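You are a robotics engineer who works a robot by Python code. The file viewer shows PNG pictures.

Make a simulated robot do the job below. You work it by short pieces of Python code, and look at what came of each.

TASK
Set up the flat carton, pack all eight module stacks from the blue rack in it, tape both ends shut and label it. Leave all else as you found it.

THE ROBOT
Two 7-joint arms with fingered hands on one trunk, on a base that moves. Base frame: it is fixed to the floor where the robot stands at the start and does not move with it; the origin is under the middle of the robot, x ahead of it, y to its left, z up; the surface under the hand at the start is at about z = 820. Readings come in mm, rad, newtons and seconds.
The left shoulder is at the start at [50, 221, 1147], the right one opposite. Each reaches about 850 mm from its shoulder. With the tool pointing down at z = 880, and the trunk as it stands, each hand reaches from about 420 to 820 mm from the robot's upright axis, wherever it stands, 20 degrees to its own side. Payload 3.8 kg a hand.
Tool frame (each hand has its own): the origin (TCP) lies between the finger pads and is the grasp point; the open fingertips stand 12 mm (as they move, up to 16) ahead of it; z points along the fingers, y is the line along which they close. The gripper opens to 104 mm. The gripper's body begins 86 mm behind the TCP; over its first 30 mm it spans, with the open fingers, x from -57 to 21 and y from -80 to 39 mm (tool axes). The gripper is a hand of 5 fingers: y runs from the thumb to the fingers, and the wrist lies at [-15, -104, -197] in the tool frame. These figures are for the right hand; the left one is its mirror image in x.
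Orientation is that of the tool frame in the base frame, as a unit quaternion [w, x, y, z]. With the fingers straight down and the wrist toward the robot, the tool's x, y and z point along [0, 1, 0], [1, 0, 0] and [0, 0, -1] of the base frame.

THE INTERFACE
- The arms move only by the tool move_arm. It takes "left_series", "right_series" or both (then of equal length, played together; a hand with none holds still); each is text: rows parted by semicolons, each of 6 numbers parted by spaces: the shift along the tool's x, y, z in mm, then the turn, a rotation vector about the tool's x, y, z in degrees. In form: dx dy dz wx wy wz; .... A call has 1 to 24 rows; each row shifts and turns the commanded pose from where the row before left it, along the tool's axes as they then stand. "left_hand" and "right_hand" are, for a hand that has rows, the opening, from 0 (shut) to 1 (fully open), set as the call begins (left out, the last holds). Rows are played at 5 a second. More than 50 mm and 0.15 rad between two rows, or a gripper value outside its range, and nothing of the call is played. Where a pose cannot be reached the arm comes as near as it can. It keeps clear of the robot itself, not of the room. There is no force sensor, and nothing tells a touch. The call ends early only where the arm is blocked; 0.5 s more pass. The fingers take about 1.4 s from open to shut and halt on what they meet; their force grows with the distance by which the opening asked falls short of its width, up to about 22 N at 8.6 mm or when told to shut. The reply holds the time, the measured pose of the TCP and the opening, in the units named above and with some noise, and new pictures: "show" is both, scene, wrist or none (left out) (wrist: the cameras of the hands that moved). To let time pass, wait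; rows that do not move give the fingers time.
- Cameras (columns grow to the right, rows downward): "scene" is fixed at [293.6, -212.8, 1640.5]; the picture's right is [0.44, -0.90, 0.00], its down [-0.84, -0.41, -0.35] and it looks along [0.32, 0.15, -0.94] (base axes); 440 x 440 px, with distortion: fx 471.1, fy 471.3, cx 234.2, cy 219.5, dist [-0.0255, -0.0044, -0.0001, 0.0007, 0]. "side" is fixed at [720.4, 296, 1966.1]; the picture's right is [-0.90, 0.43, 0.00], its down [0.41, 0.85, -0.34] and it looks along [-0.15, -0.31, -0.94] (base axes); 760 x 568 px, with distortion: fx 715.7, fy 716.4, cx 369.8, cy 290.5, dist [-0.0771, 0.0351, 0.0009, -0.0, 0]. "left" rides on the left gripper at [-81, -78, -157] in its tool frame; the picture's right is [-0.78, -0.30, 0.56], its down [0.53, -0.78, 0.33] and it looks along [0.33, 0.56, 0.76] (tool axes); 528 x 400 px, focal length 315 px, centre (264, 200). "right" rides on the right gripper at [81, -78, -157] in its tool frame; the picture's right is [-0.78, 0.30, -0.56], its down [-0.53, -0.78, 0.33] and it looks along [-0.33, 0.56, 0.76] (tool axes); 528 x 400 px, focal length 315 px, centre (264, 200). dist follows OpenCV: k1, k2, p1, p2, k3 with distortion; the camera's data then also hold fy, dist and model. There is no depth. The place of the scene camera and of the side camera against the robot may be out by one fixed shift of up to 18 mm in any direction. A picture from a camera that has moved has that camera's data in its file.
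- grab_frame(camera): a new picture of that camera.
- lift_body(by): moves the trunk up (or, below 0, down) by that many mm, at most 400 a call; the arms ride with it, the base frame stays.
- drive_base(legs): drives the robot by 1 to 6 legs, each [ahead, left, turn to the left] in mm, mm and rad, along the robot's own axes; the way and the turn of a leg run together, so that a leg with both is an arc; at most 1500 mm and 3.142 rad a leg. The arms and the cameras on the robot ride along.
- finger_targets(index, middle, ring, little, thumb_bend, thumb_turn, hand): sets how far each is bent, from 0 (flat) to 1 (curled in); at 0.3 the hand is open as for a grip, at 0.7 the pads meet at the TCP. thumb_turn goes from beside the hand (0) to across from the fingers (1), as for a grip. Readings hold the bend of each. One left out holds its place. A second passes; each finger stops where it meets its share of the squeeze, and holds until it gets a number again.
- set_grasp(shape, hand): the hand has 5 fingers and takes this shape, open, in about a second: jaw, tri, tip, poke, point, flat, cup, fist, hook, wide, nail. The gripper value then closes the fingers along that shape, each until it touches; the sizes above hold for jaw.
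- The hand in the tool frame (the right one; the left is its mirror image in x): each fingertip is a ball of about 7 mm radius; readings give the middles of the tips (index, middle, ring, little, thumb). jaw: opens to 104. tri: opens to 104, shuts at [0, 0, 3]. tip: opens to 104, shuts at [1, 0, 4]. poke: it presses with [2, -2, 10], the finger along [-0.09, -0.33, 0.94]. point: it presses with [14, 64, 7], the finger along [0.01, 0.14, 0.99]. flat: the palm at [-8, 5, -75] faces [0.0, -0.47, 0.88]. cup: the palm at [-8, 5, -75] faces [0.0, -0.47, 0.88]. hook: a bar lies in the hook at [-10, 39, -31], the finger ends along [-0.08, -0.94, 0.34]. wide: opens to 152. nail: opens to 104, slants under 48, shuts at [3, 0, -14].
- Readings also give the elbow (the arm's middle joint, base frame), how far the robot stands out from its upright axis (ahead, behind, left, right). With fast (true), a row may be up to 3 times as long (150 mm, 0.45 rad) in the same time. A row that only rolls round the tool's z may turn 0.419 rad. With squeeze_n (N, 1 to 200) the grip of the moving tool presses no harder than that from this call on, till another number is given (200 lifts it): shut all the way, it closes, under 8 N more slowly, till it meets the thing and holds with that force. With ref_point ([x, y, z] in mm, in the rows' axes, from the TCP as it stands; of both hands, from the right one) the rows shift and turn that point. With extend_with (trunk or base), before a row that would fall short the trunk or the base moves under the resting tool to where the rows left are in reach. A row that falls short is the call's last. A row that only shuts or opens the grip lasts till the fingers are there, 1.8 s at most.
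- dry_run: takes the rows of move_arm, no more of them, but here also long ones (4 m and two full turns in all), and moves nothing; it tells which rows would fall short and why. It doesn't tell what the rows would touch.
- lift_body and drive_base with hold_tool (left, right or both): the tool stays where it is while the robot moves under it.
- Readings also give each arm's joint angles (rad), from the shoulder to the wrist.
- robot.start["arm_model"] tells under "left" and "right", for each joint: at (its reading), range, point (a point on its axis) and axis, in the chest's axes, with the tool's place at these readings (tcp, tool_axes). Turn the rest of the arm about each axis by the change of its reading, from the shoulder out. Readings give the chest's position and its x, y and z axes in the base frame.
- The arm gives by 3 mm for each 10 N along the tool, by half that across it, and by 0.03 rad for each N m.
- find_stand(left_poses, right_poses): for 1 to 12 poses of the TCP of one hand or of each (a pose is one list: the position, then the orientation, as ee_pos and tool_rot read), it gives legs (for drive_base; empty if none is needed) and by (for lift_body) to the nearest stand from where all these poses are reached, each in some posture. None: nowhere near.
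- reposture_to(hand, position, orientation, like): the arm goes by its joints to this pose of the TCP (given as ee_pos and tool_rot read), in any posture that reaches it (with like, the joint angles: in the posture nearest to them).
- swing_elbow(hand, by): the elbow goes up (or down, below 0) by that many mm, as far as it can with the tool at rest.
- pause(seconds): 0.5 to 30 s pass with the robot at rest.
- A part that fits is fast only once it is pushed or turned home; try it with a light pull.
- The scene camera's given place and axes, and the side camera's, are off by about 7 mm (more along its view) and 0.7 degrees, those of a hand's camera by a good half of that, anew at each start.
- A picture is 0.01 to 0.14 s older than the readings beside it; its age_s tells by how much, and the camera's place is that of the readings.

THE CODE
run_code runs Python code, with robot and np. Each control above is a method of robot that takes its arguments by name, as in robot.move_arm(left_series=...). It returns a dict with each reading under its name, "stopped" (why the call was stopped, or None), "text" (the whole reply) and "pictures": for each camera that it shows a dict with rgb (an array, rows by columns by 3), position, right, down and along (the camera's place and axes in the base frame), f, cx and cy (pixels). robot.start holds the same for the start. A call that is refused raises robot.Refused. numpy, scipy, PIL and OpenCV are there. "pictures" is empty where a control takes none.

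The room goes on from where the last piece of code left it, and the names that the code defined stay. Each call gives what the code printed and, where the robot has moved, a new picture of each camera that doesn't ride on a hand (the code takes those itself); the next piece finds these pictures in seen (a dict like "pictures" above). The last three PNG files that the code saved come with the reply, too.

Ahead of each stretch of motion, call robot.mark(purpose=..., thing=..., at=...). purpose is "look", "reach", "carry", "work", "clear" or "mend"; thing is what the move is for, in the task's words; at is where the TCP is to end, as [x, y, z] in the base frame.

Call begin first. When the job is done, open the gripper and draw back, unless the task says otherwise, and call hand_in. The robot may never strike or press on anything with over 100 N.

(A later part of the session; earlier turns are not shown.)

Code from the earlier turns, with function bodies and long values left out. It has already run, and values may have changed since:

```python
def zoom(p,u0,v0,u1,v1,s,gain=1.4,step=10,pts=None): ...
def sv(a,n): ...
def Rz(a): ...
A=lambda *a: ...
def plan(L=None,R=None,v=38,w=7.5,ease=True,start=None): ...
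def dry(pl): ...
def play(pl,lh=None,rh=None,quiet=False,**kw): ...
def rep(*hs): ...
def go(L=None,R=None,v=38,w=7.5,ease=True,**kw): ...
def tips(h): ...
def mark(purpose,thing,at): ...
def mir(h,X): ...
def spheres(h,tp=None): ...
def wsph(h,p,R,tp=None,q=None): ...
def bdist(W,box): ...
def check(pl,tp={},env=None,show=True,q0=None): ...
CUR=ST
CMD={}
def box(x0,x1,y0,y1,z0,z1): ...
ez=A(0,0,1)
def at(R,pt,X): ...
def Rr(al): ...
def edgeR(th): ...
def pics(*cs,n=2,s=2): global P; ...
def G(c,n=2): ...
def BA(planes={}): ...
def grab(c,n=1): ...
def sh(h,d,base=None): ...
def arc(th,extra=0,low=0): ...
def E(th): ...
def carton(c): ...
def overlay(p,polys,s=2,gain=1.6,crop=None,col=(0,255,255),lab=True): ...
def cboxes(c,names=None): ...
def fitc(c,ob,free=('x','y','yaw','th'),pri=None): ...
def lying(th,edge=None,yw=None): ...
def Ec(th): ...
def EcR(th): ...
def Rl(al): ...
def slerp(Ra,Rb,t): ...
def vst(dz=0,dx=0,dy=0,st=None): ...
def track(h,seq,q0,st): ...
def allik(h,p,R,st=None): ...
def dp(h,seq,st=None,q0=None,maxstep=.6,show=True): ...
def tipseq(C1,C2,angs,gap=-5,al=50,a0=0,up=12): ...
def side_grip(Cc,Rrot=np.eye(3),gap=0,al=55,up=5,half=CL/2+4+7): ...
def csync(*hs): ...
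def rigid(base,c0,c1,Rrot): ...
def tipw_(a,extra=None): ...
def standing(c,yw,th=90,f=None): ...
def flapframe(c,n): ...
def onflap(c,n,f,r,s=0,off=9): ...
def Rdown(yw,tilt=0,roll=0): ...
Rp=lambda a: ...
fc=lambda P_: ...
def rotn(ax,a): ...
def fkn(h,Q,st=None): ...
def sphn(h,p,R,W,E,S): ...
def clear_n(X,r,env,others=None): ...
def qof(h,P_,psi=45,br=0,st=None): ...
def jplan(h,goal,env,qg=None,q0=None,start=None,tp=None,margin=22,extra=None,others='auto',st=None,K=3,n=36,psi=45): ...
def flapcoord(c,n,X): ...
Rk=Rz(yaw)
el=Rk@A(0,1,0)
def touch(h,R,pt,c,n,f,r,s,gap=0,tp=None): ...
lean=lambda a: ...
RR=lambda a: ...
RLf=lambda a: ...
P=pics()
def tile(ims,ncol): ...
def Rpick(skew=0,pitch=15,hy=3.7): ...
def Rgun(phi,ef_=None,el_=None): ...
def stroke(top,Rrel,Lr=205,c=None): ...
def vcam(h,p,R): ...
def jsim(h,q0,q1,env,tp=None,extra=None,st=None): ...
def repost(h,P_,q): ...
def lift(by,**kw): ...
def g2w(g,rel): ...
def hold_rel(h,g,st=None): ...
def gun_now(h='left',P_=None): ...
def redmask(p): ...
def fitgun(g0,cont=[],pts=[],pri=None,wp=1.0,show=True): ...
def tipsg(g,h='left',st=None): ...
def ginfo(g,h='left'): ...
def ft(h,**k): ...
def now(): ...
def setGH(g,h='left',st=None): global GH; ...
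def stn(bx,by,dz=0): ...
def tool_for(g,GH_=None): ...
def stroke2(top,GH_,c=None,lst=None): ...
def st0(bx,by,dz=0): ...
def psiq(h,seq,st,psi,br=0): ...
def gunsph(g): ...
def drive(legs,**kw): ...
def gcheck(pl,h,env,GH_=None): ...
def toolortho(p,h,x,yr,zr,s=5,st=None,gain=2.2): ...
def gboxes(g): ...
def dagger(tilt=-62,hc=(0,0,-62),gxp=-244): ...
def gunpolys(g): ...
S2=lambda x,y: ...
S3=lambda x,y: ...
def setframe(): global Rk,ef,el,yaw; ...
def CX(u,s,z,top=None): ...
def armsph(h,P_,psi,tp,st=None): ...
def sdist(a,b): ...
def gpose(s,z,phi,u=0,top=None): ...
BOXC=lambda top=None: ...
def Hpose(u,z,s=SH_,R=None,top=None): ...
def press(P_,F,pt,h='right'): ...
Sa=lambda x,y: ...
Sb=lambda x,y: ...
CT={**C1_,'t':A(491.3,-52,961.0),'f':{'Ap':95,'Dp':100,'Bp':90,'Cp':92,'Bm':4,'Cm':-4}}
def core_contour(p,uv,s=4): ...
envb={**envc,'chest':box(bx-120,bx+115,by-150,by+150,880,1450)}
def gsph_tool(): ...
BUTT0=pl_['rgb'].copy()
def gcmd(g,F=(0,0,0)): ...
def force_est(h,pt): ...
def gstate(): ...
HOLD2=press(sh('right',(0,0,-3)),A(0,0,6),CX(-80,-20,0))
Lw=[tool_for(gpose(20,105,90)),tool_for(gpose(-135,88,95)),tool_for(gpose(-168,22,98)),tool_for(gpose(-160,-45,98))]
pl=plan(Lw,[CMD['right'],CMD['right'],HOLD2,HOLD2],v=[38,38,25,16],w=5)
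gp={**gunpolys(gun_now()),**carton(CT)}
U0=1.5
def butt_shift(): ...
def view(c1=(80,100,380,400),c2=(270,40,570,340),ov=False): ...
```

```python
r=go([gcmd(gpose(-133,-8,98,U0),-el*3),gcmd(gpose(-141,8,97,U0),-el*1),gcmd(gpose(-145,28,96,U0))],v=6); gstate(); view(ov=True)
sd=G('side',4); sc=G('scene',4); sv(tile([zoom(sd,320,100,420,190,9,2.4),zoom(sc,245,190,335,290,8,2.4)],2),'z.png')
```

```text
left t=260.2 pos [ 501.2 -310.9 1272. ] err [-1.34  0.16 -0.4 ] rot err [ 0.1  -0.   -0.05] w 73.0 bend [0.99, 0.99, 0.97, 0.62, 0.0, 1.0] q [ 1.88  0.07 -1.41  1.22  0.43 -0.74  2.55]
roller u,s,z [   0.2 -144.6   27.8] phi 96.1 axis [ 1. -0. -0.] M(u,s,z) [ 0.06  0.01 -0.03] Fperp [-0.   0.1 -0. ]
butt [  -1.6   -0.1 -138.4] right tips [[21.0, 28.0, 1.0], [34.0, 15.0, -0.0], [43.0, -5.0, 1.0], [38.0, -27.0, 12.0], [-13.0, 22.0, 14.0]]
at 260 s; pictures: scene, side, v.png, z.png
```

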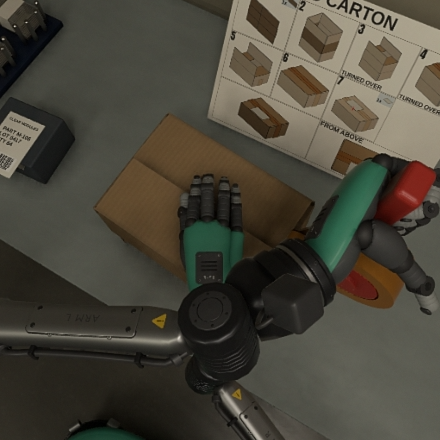

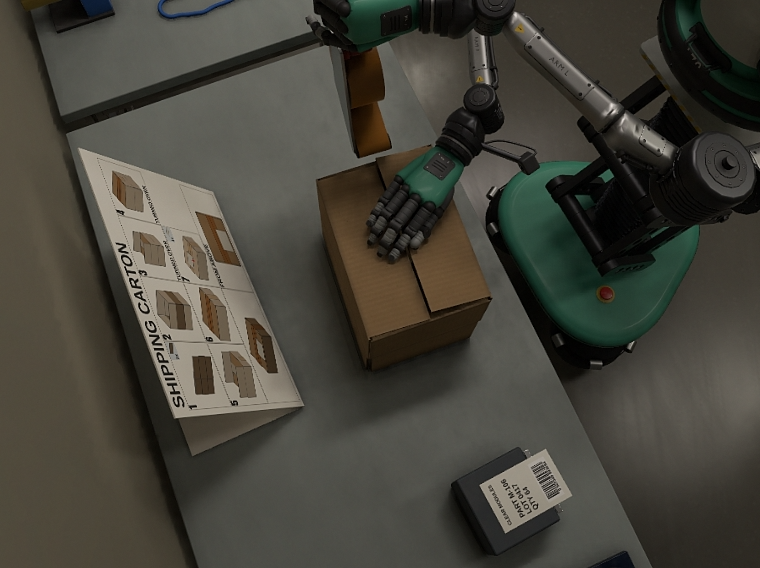

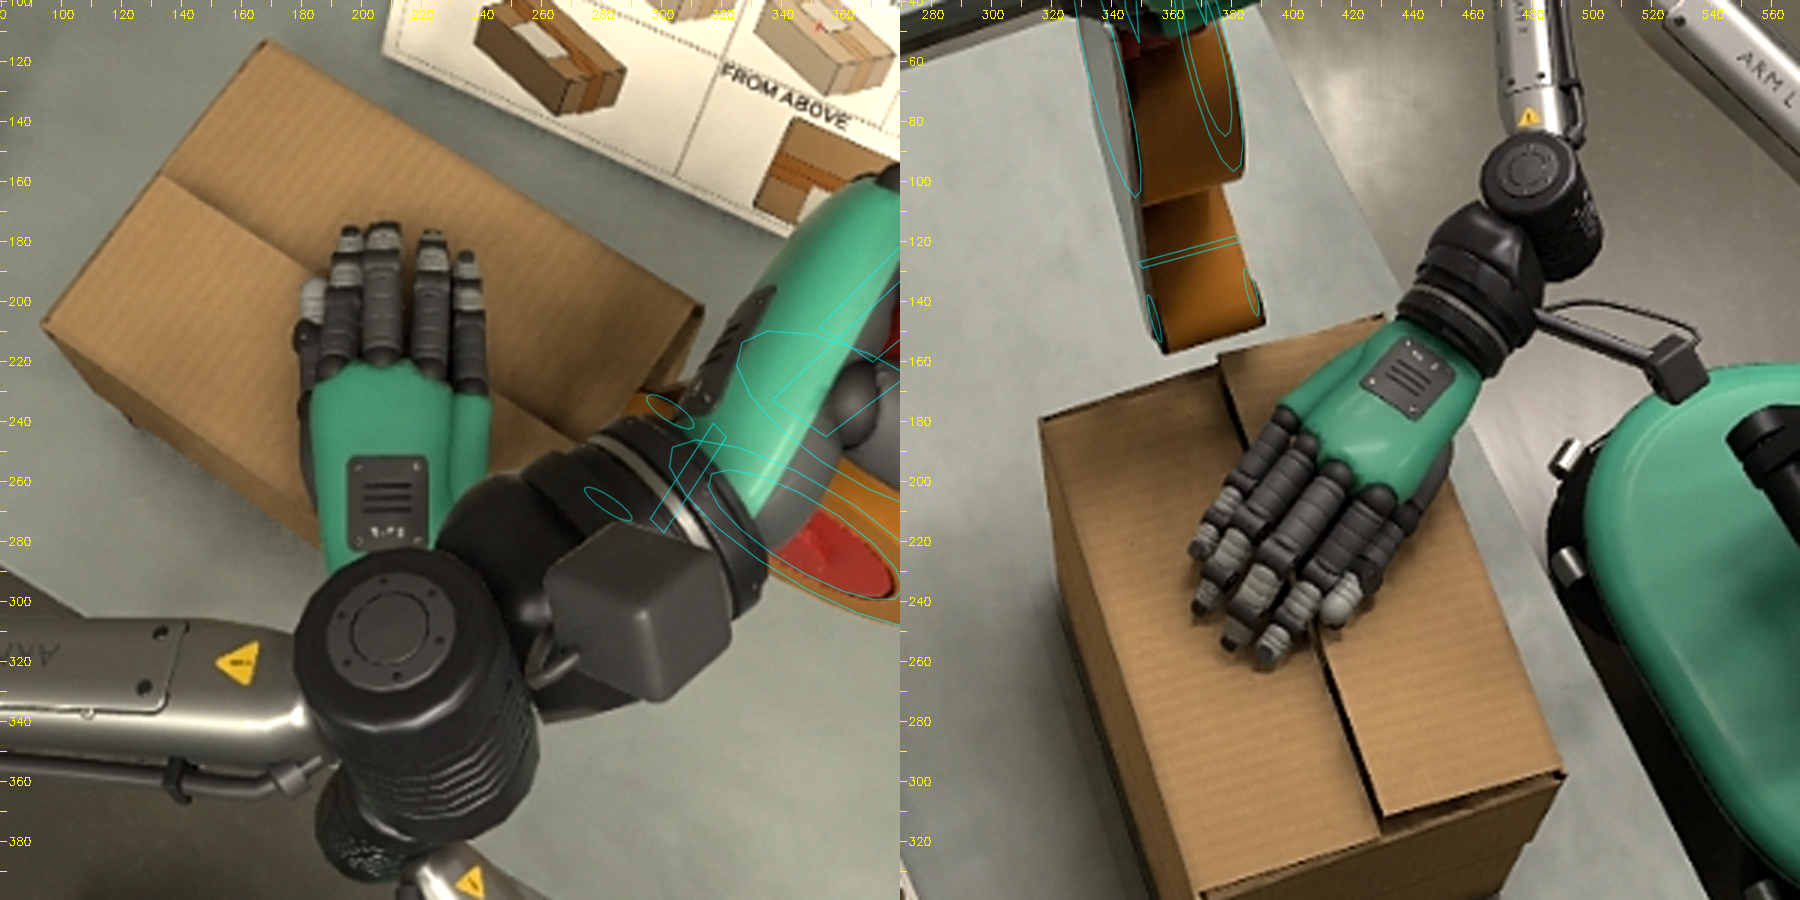

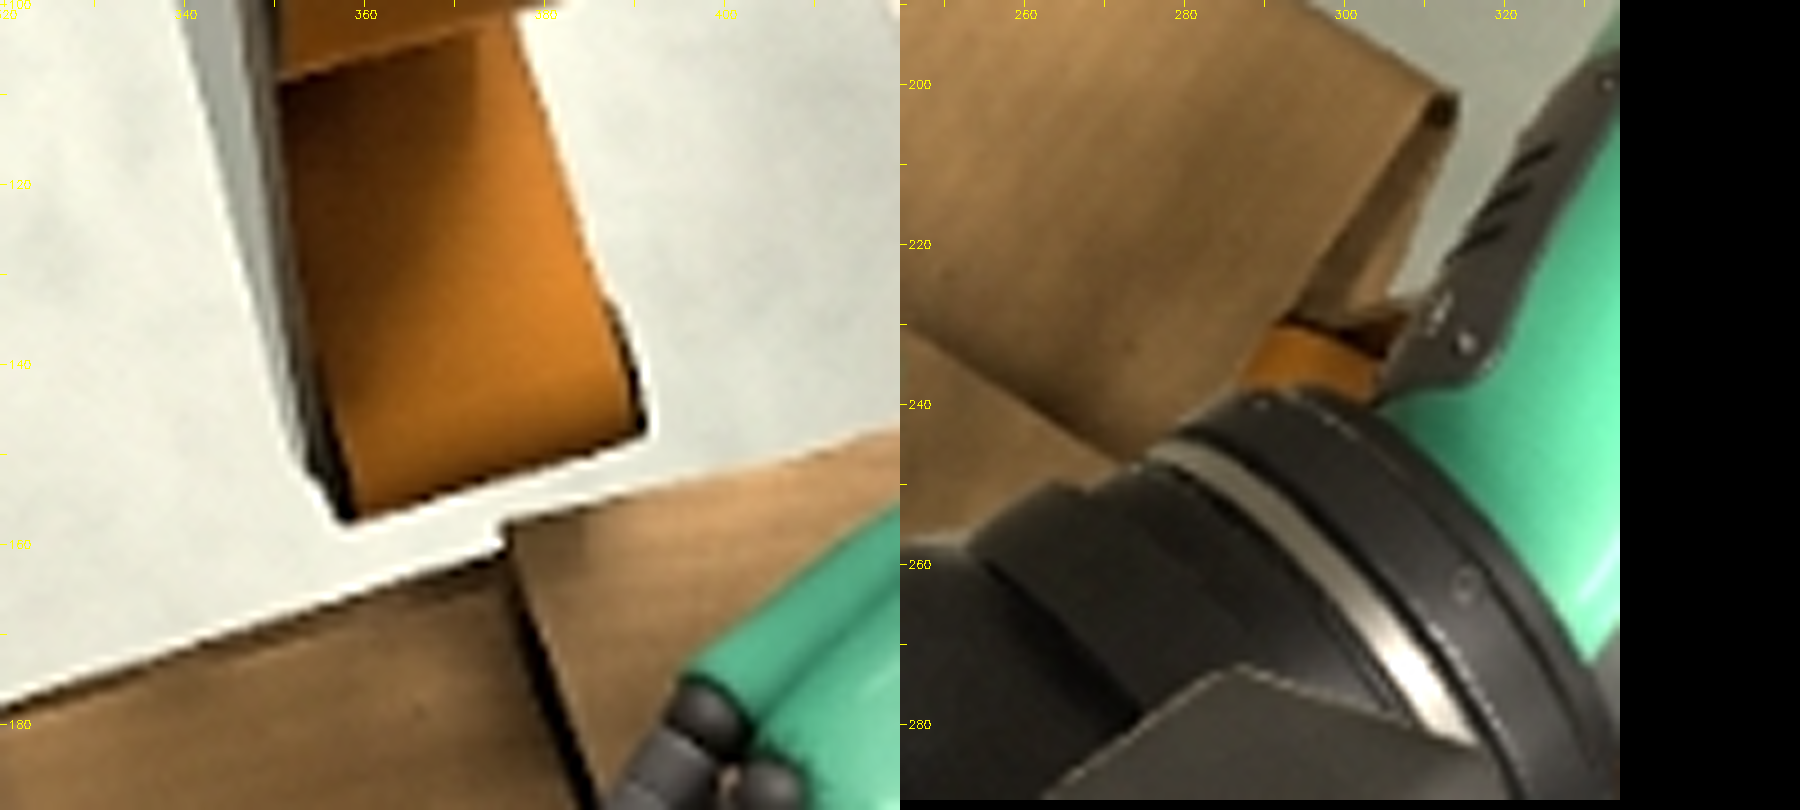

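```python
mark('mend','tape on the carton bottom',tool_for(gpose(-145,-45,106))[0])
HOLD3=press(sh('right',(0,0,-2)),A(0,0,4),CX(-80,-20,0))
Lw=[tool_for(gpose(-157,-5,102,U0)),tool_for(gpose(-153,-46,106,U0+1)),gcmd(gpose(-130,-46,106,U0+1),-el*2.5)]
pl=plan(Lw,[HOLD3]*3,v=[16,14,7],w=4); print(dry(pl)); _=check(pl,env=envb)
r=play(pl); gstate(); print(butt_shift())
r=go([gcmd(gpose(-114,-46,107,U0+1),-el*4)],v=5); gstate(); rep('right'); view(ov=True)
```

```text
every row is in reach
left 13 rows, ik err 0.3 q [ 1.8   0.03 -1.54  1.23  0.3  -0.77  2.55] {}
right 13 rows, ik err 0.3 q [ 1.4   0.53 -1.47  1.68  0.15 -0.7   1.25] {'carton': (-29, 'tip', 12)}
hand-hand 47 at row 12
left t=263.3 pos [ 500.4 -333.1 1175.5] err [-1.45 -2.03  1.42] rot err [-0.88  0.06  0.07] w 72.3 bend [0.99, 0.98, 0.96, 0.61, 0.0, 1.0] q [ 1.78  0.02 -1.52  1.22  0.28 -0.76  2.56]
right t=263.3 pos [477.2 -55.7 974.5] err [-1.85  1.25 18.19] rot err [ 0.95 -2.9   0.35] w 23.5 bend [0.24, 0.24, 0.27, 0.28, 0.34, 0.51] q [ 1.4   0.54 -1.45  1.7   0.1  -0.69  1.27]
roller u,s,z [   0.9 -129.4  -46.2] phi 106.1 axis [1.   0.01 0.  ] M(u,s,z) [-0.51 -0.04  0.04] Fperp [ 0.1 -1.4 -0.2]
[  -6.8   -5.8 -169.2]
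left t=264.7 pos [ 501.9 -320.7 1170.6] err [-2.71 -3.69  0.16] rot err [-1.85  0.37  0.16] w 72.2 bend [0.99, 0.98, 0.95, 0.61, 0.0, 1.0] q [ 1.77  0.05 -1.52  1.25  0.28 -0.77  2.55]
roller u,s,z [  -1.3 -115.3  -49.4] phi 106.7 axis [ 1.    0.02 -0.  ] M(u,s,z) [-1.1   0.06  0.09] Fperp [-0.2 -3.1 -0.8]
right t=264.7 pos [477.1 -55.7 974.6] err [-1.95  1.25 18.29] rot err [ 0.96 -2.81  0.53] w 23.5 bend [0.24, 0.24, 0.27, 0.28, 0.34, 0.51] q [ 1.4   0.54 -1.45  1.7   0.1  -0.69  1.26]
butt [  -9.4   -8.8 -299.2] right tips [[21.0, 26.0, 1.0], [33.0, 17.0, 1.0], [35.0, 3.0, -0.0], [36.0, -25.0, 12.0], [-17.0, 24.0, 12.0]]
at 265 s; pictures: scene, side, v.png
```

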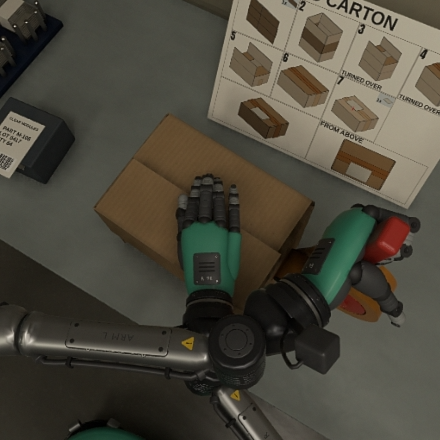

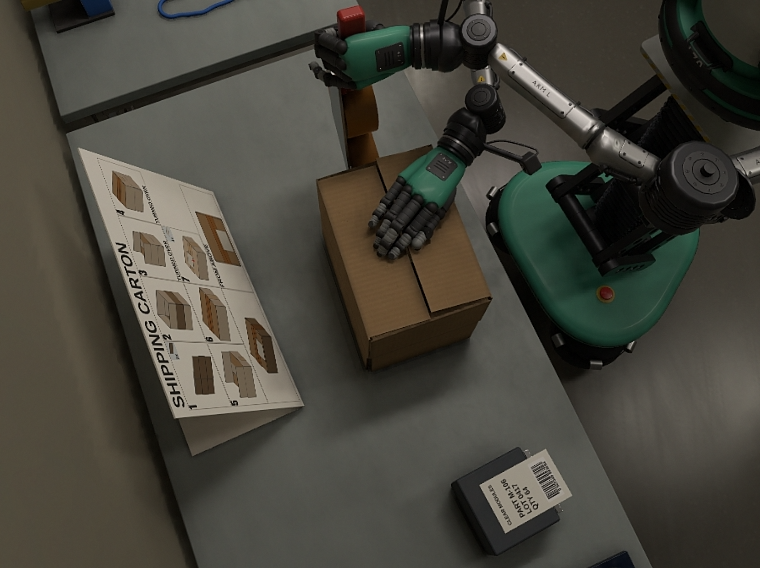

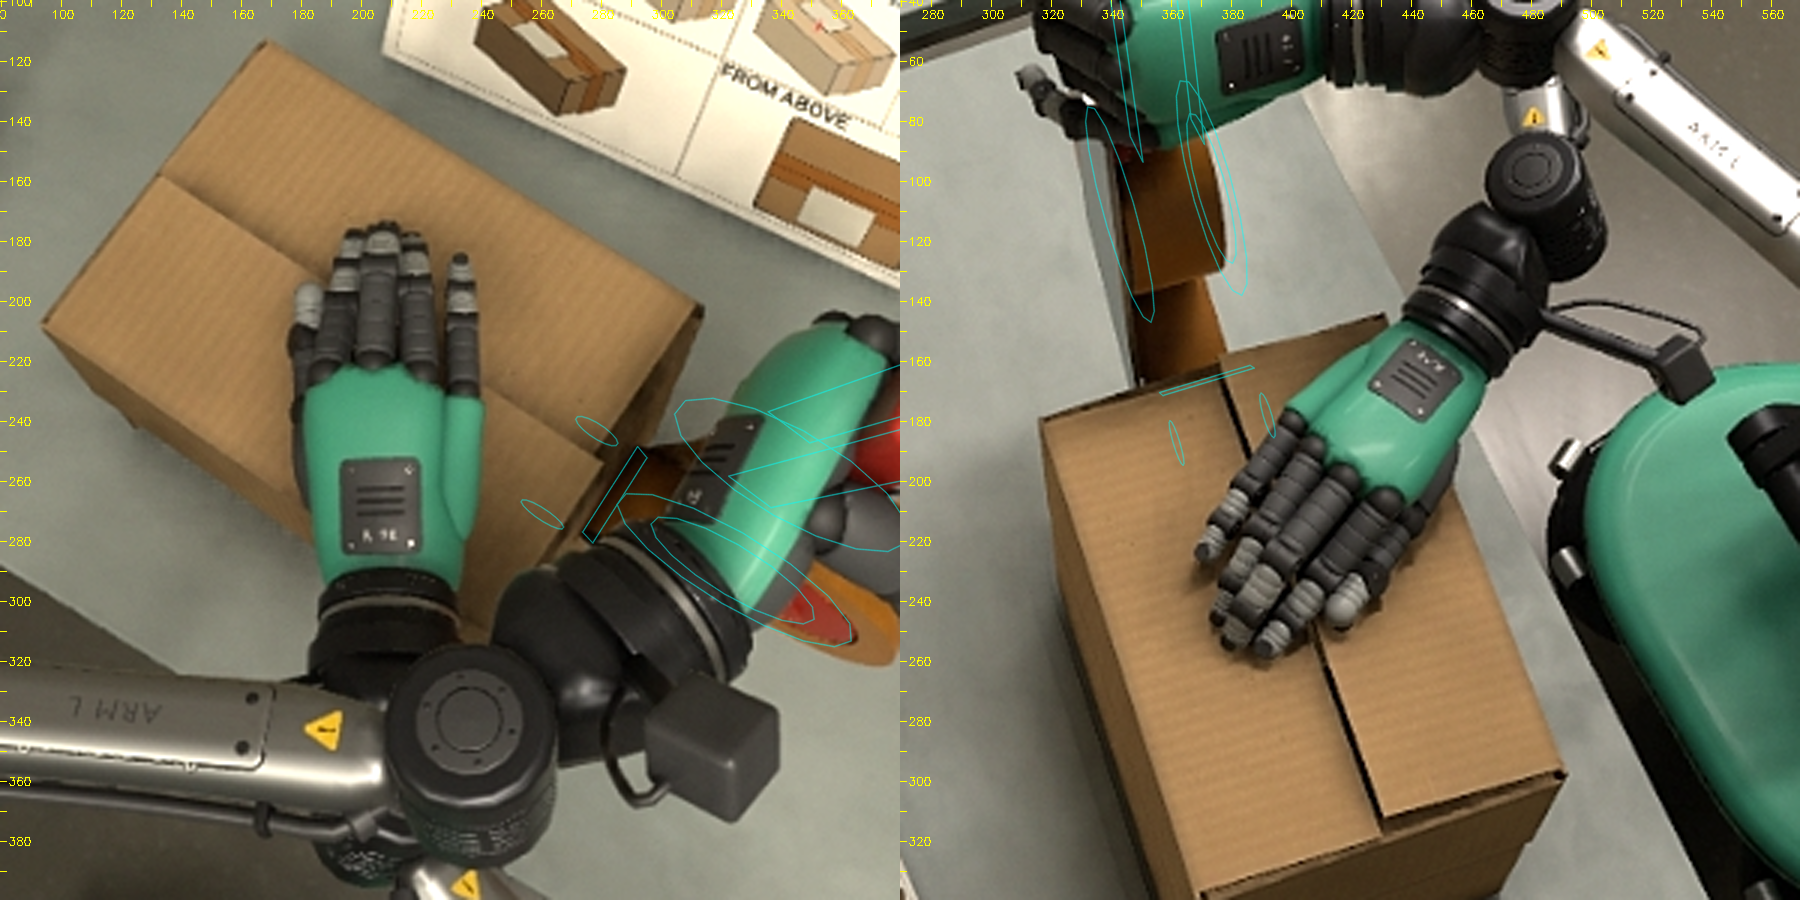

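```python
mark('work','tape on the carton bottom',tool_for(gpose(-145,-30,106))[0])
r=go([sh('left',(0,0,16))],v=4); gstate(); view(ov=False)
sd=G('side',4); sc=G('scene',4); sv(tile([zoom(sd,320,100,420,190,9,2.4),zoom(sc,245,200,335,300,8,2.4)],2),'z.png')
```

```text
left t=266.2 pos [ 502.9 -319.4 1188.6] err [-1.71 -2.39  2.16] rot err [-1.82  0.28  0.03] w 72.1 bend [0.99, 0.97, 0.95, 0.61, 0.0, 1.0] q [ 1.81  0.06 -1.52  1.25  0.34 -0.77  2.52]
roller u,s,z [   0.1 -113.6  -31.4] phi 106.7 axis [ 1.    0.02 -0.  ] M(u,s,z) [-1.07  0.01  0.02] Fperp [-0.  -3.1 -0.7]
butt [  -9.9   -9.1 -338.5] right tips [[20.0, 28.0, -0.0], [33.0, 17.0, 1.0], [35.0, 3.0, -0.0], [35.0, -25.0, 12.0], [-16.0, 24.0, 13.0]]
at 266 s; pictures: scene, side, v.png, z.png
```

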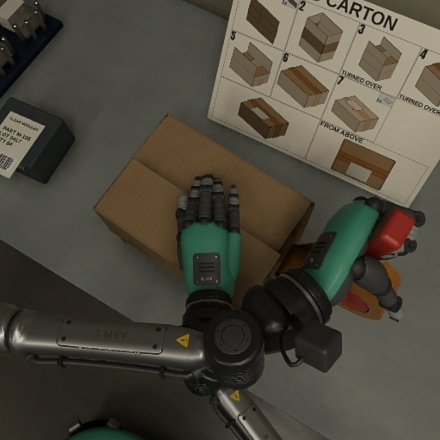

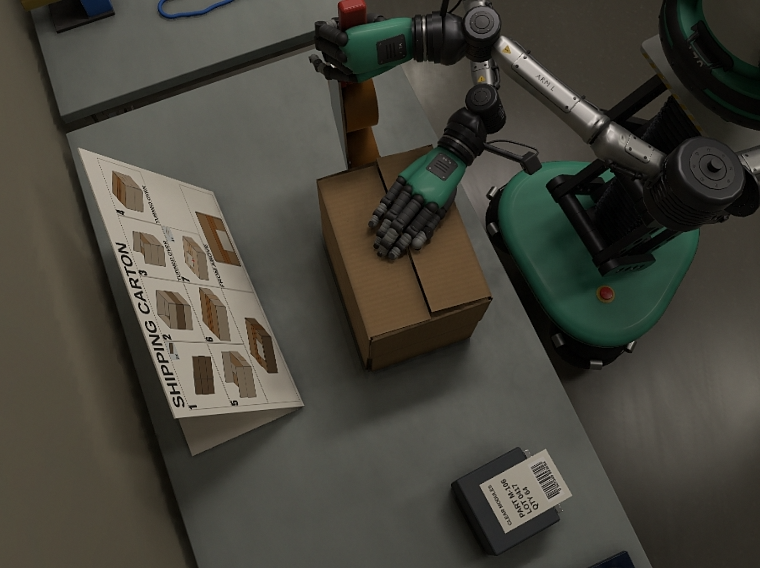

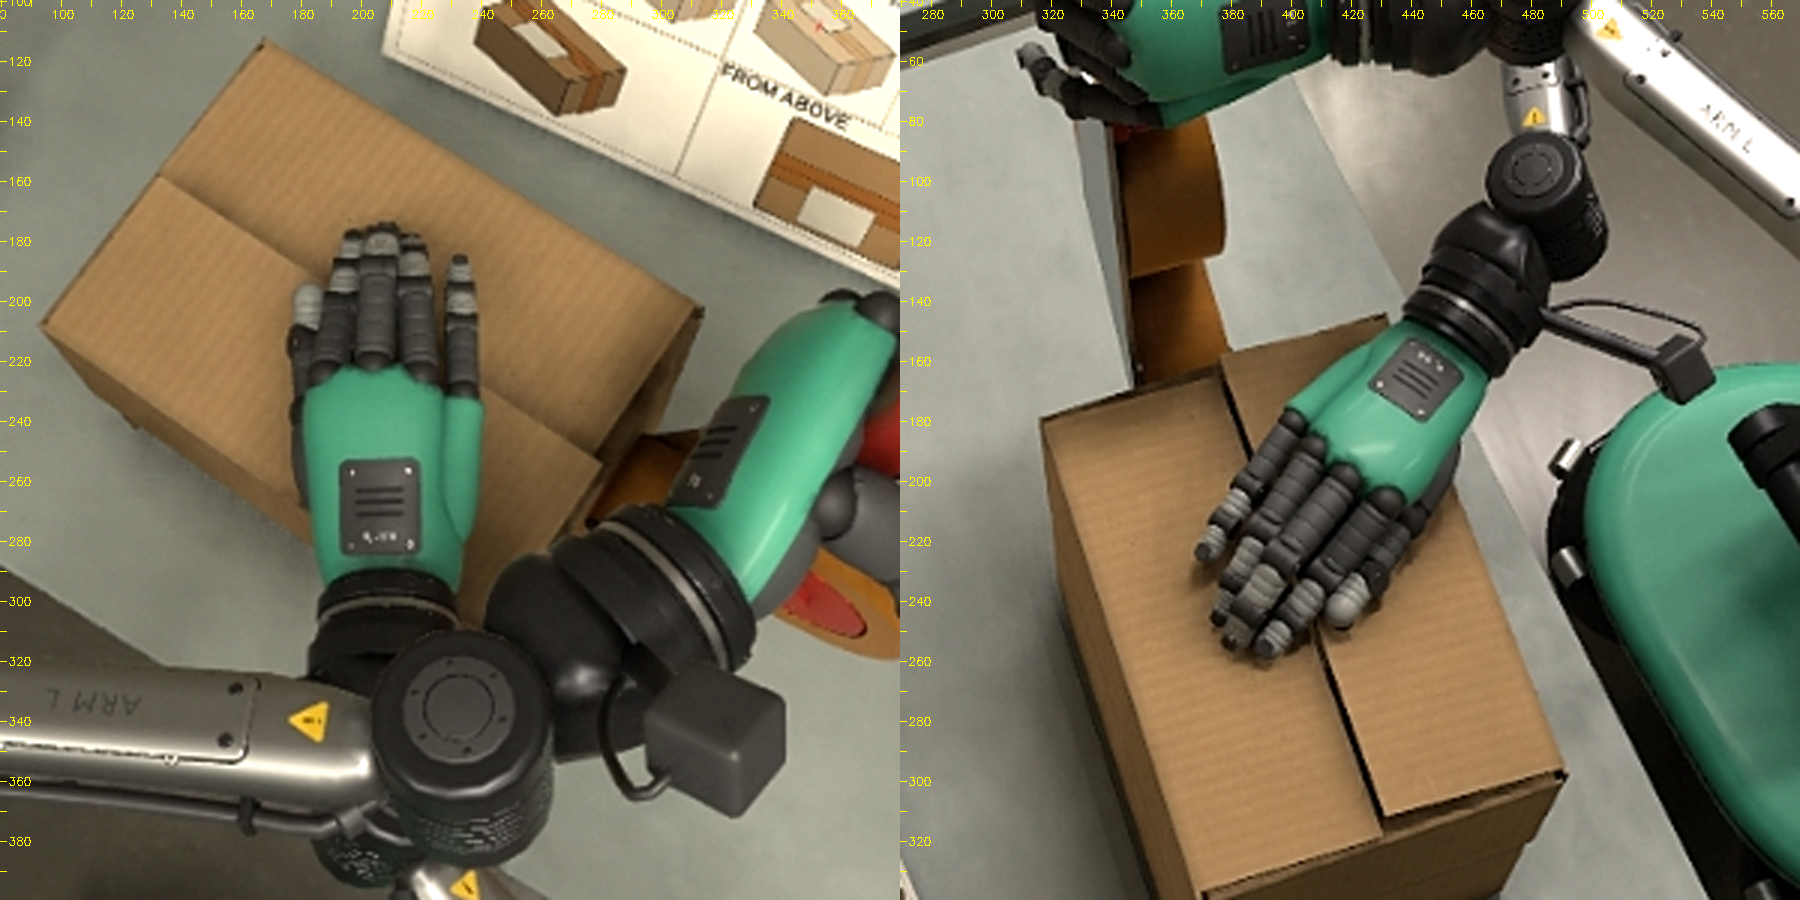

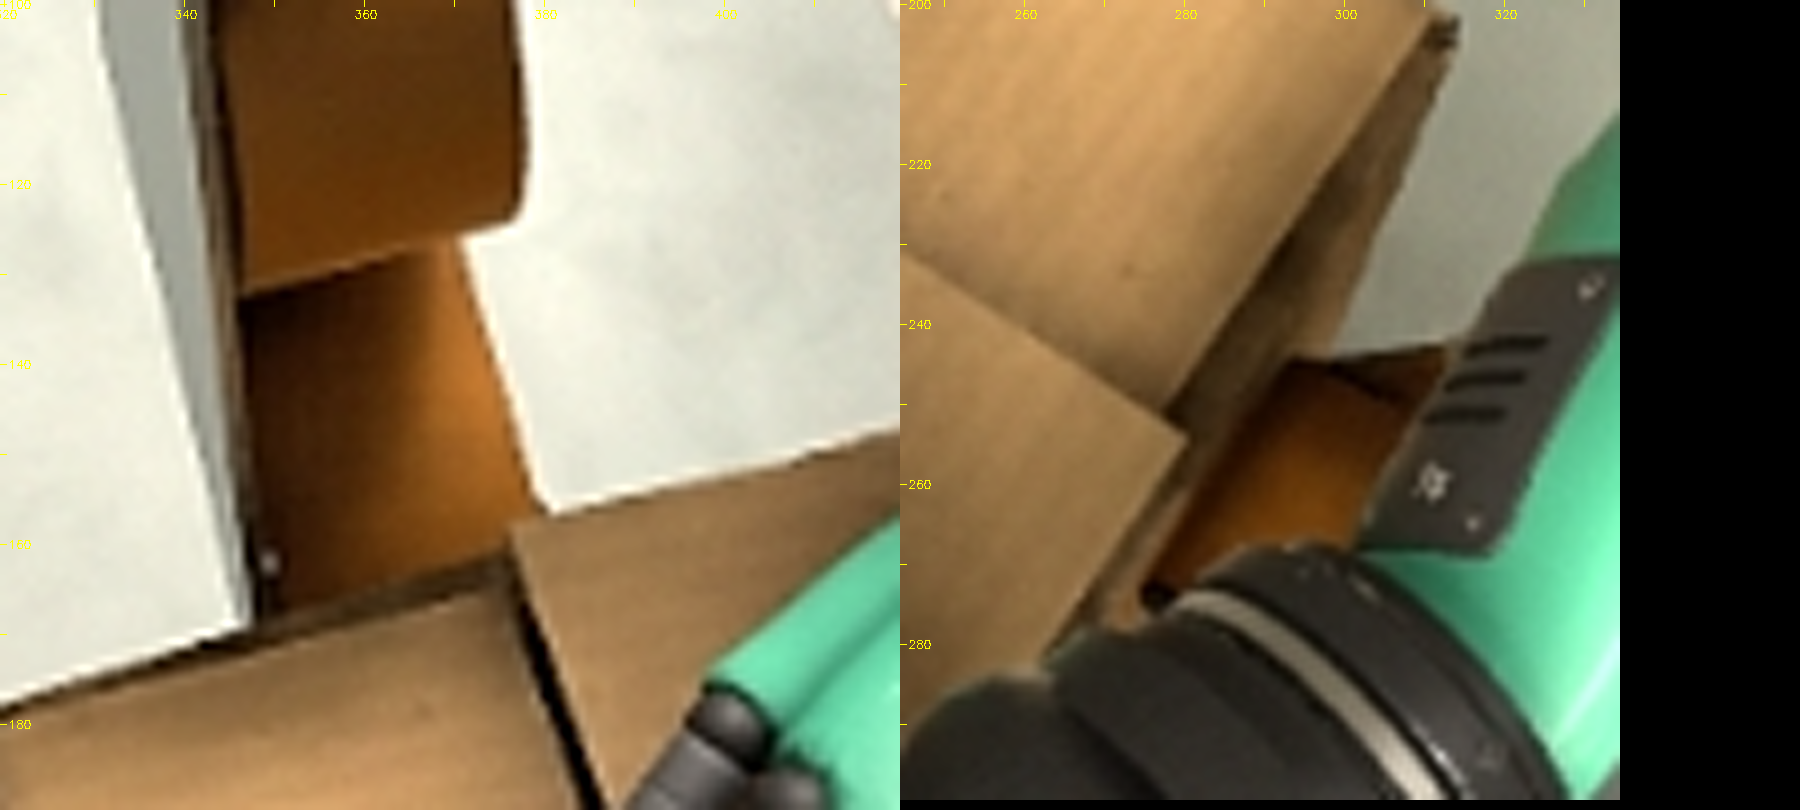

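```python
p,R=CMD['left']
r=go([(p+A(0,0,19),R),gcmd(gpose(-138,4,102,U0-2),-el*1),gcmd(gpose(-146,28,98,U0-2))],v=[6,8,7]); gstate(); view(ov=True)
sd=G('side',4); sc=G('scene',4); sv(tile([zoom(sd,320,100,420,190,9,2.4),zoom(sc,245,190,335,290,8,2.4)],2),'z.png')
```

```text
left t=269.9 pos [ 499.5 -318.9 1269. ] err [0.23 0.66 0.56] rot err [ 0.19 -0.27  0.06] w 71.6 bend [0.99, 0.99, 0.97, 0.61, 0.0, 1.0] q [ 1.91  0.04 -1.43  1.19  0.45 -0.74  2.53]
roller u,s,z [   0.4 -144.5   28.8] phi 98.2 axis [1. 0. 0.] M(u,s,z) [ 0.13 -0.14  0.04] Fperp [0.4 0.5 0.3]
butt [  -2.9   -0.1 -229.5] right tips [[21.0, 27.0, 0.0], [33.0, 17.0, 1.0], [35.0, 3.0, 0.0], [35.0, -25.0, 12.0], [-16.0, 24.0, 13.0]]
at 270 s; pictures: scene, side, v.png, z.png
```

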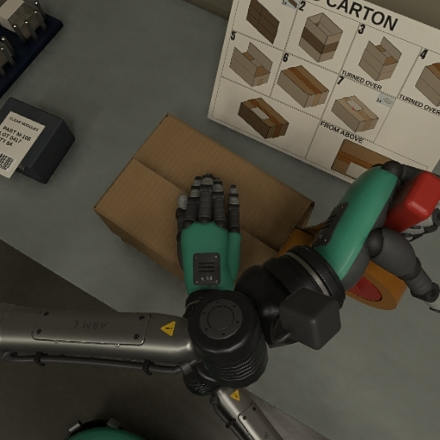

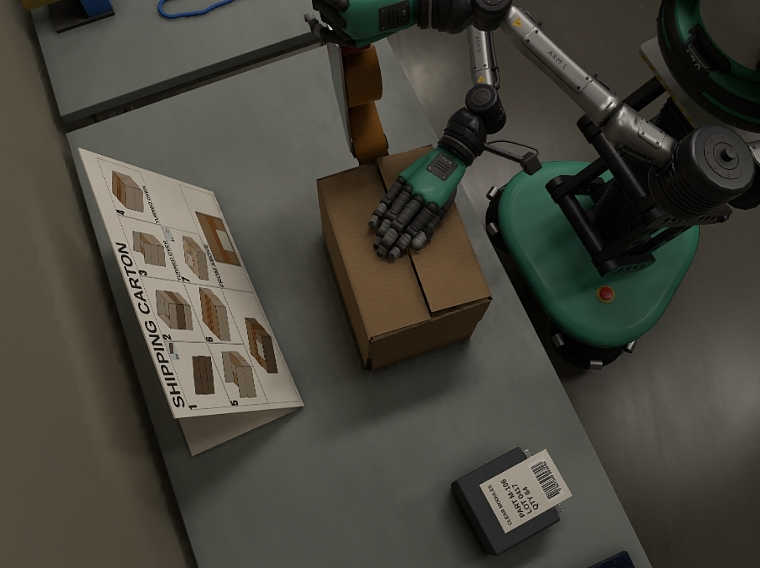

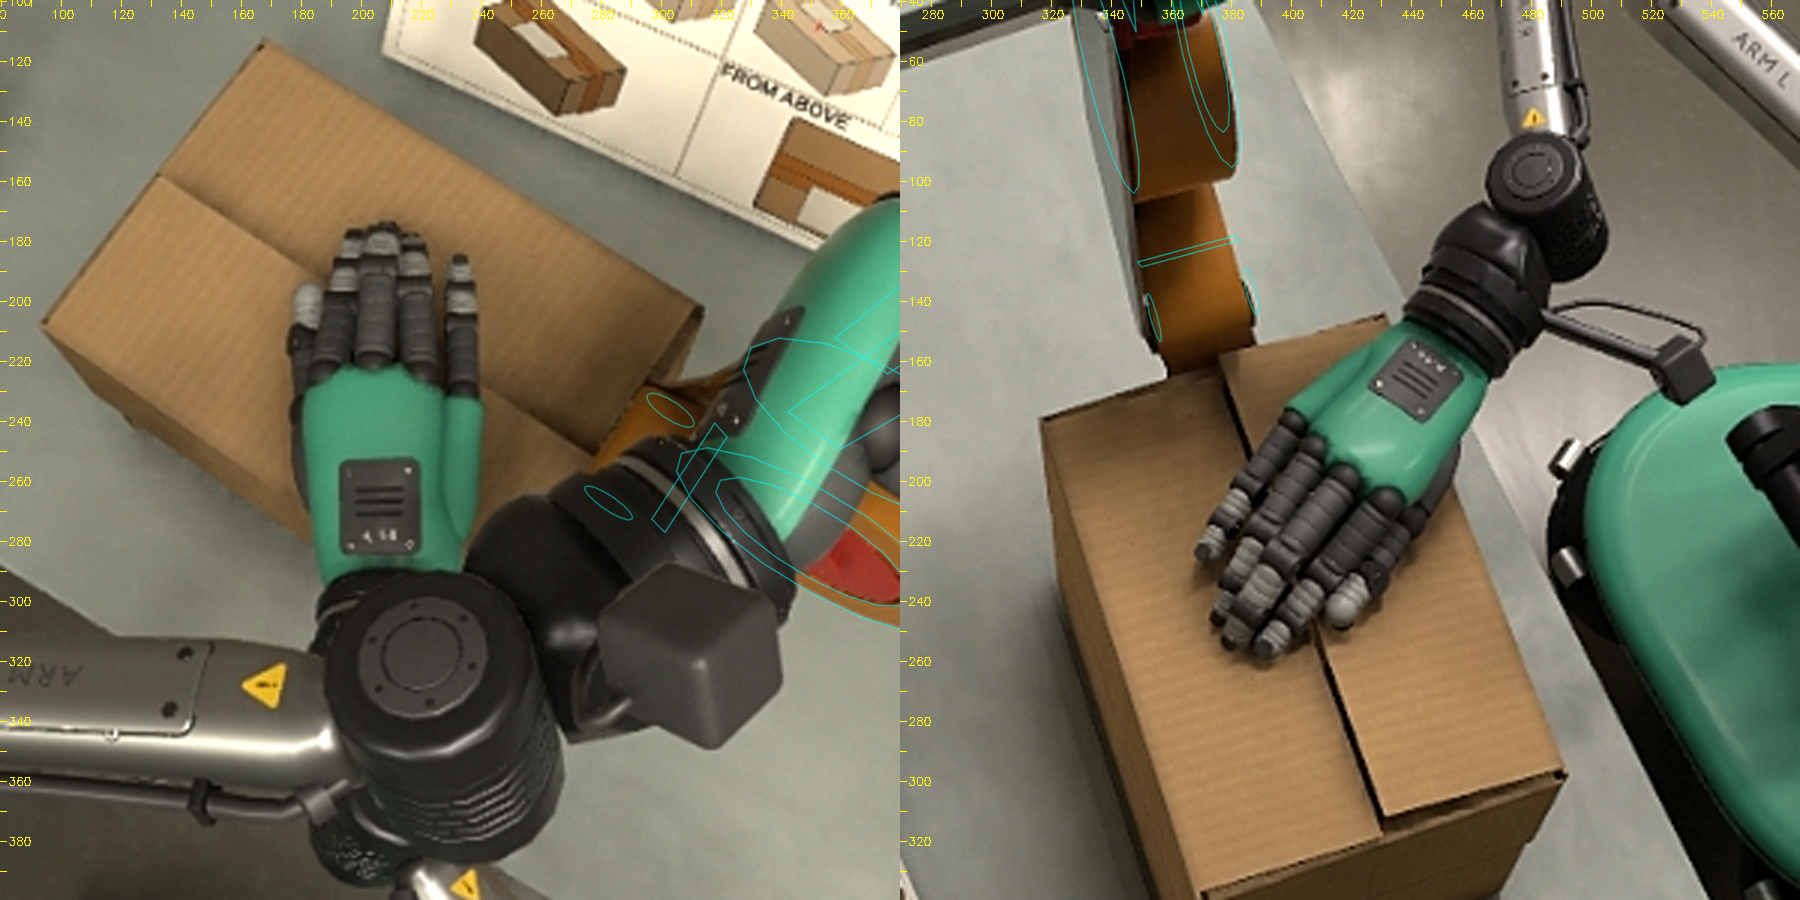

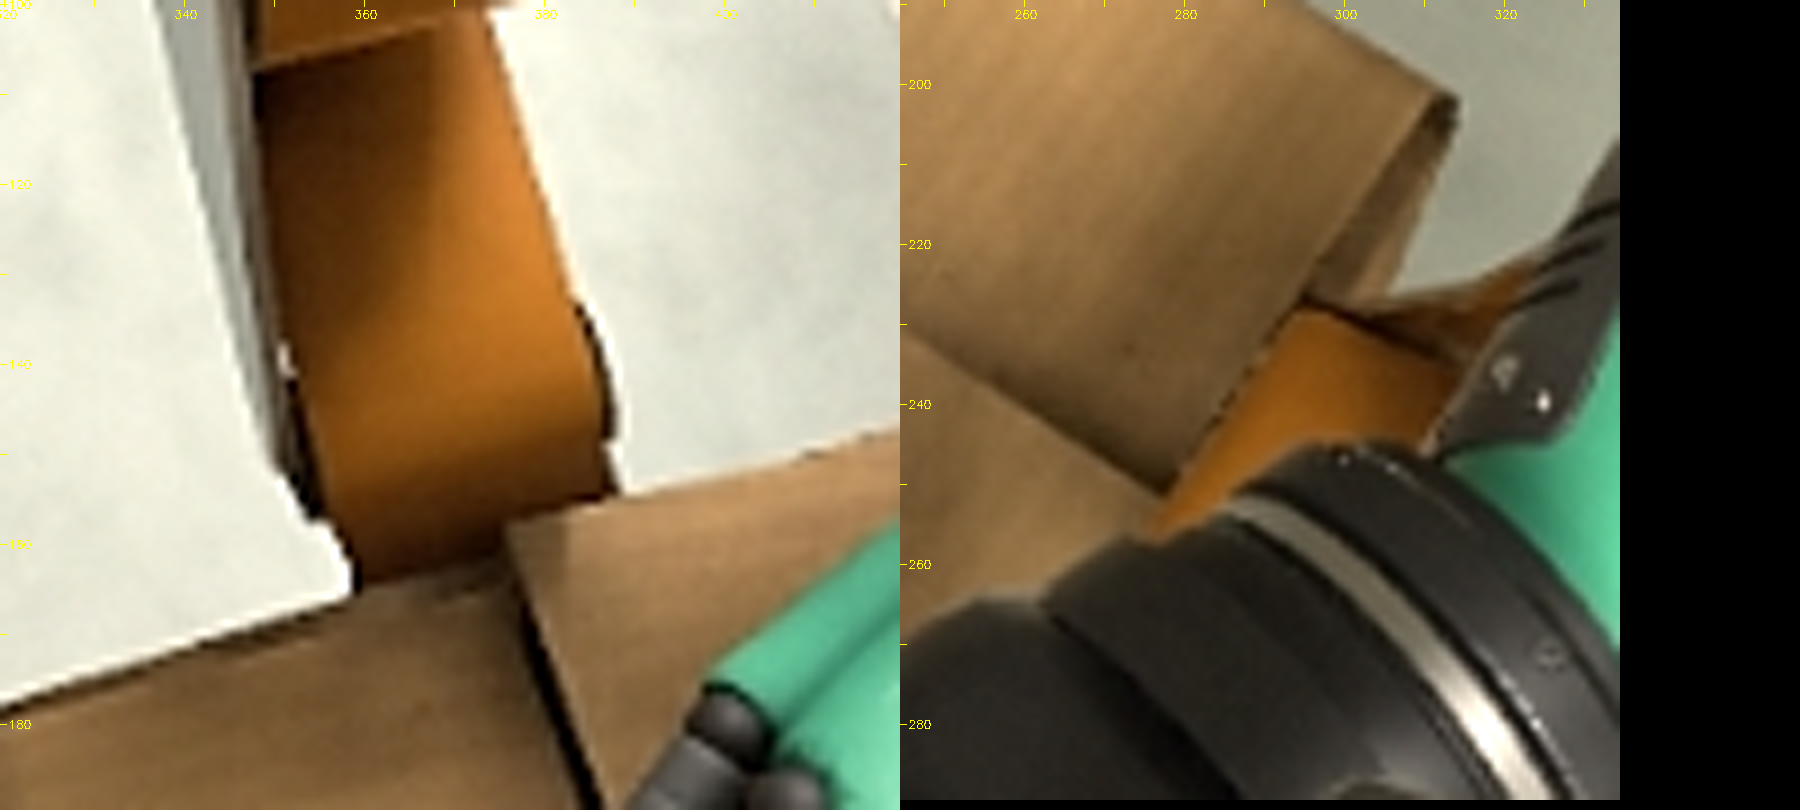

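```python
U0=-2.5
mark('work','tape on the carton bottom',tool_for(gpose(-108,5,94))[0])
r=go([tool_for(gpose(-134,27,96,U0)),gcmd(gpose(-122,14,95,U0),ez*2),gcmd(gpose(-120,5,95,U0),ez*7),gcmd(gpose(-106,5,94,U0),ez*7)],v=[7,6,5,5]); gstate(); view(ov=True)
sd=G('side',4); sc=G('scene',4); sv(tile([zoom(sd,320,115,420,205,9,2.4),zoom(sc,235,190,335,290,8,2.4)],2),'z.png')
```

```text
left t=273.2 pos [ 503.5 -263.3 1247.2] err [-1.78  0.64  1.58] rot err [ 1.68 -0.04 -0.09] w 72.8 bend [0.99, 0.99, 0.97, 0.6, 0.01, 1.0] q [ 1.83  0.23 -1.42  1.37  0.45 -0.73  2.55]
roller u,s,z [-12.5 -98.5   4. ] phi 95.8 axis [ 1.   -0.   -0.04] M(u,s,z) [ 0.97  0.12 -0.05] Fperp [-0.4  2.9 -0.2]
butt [   0.8    2.7 -167.5] right tips [[19.0, 28.0, 0.0], [31.0, 18.0, -0.0], [35.0, 3.0, 1.0], [35.0, -26.0, 12.0], [-17.0, 24.0, 12.0]]
at 273 s; pictures: scene, side, v.png, z.png
```

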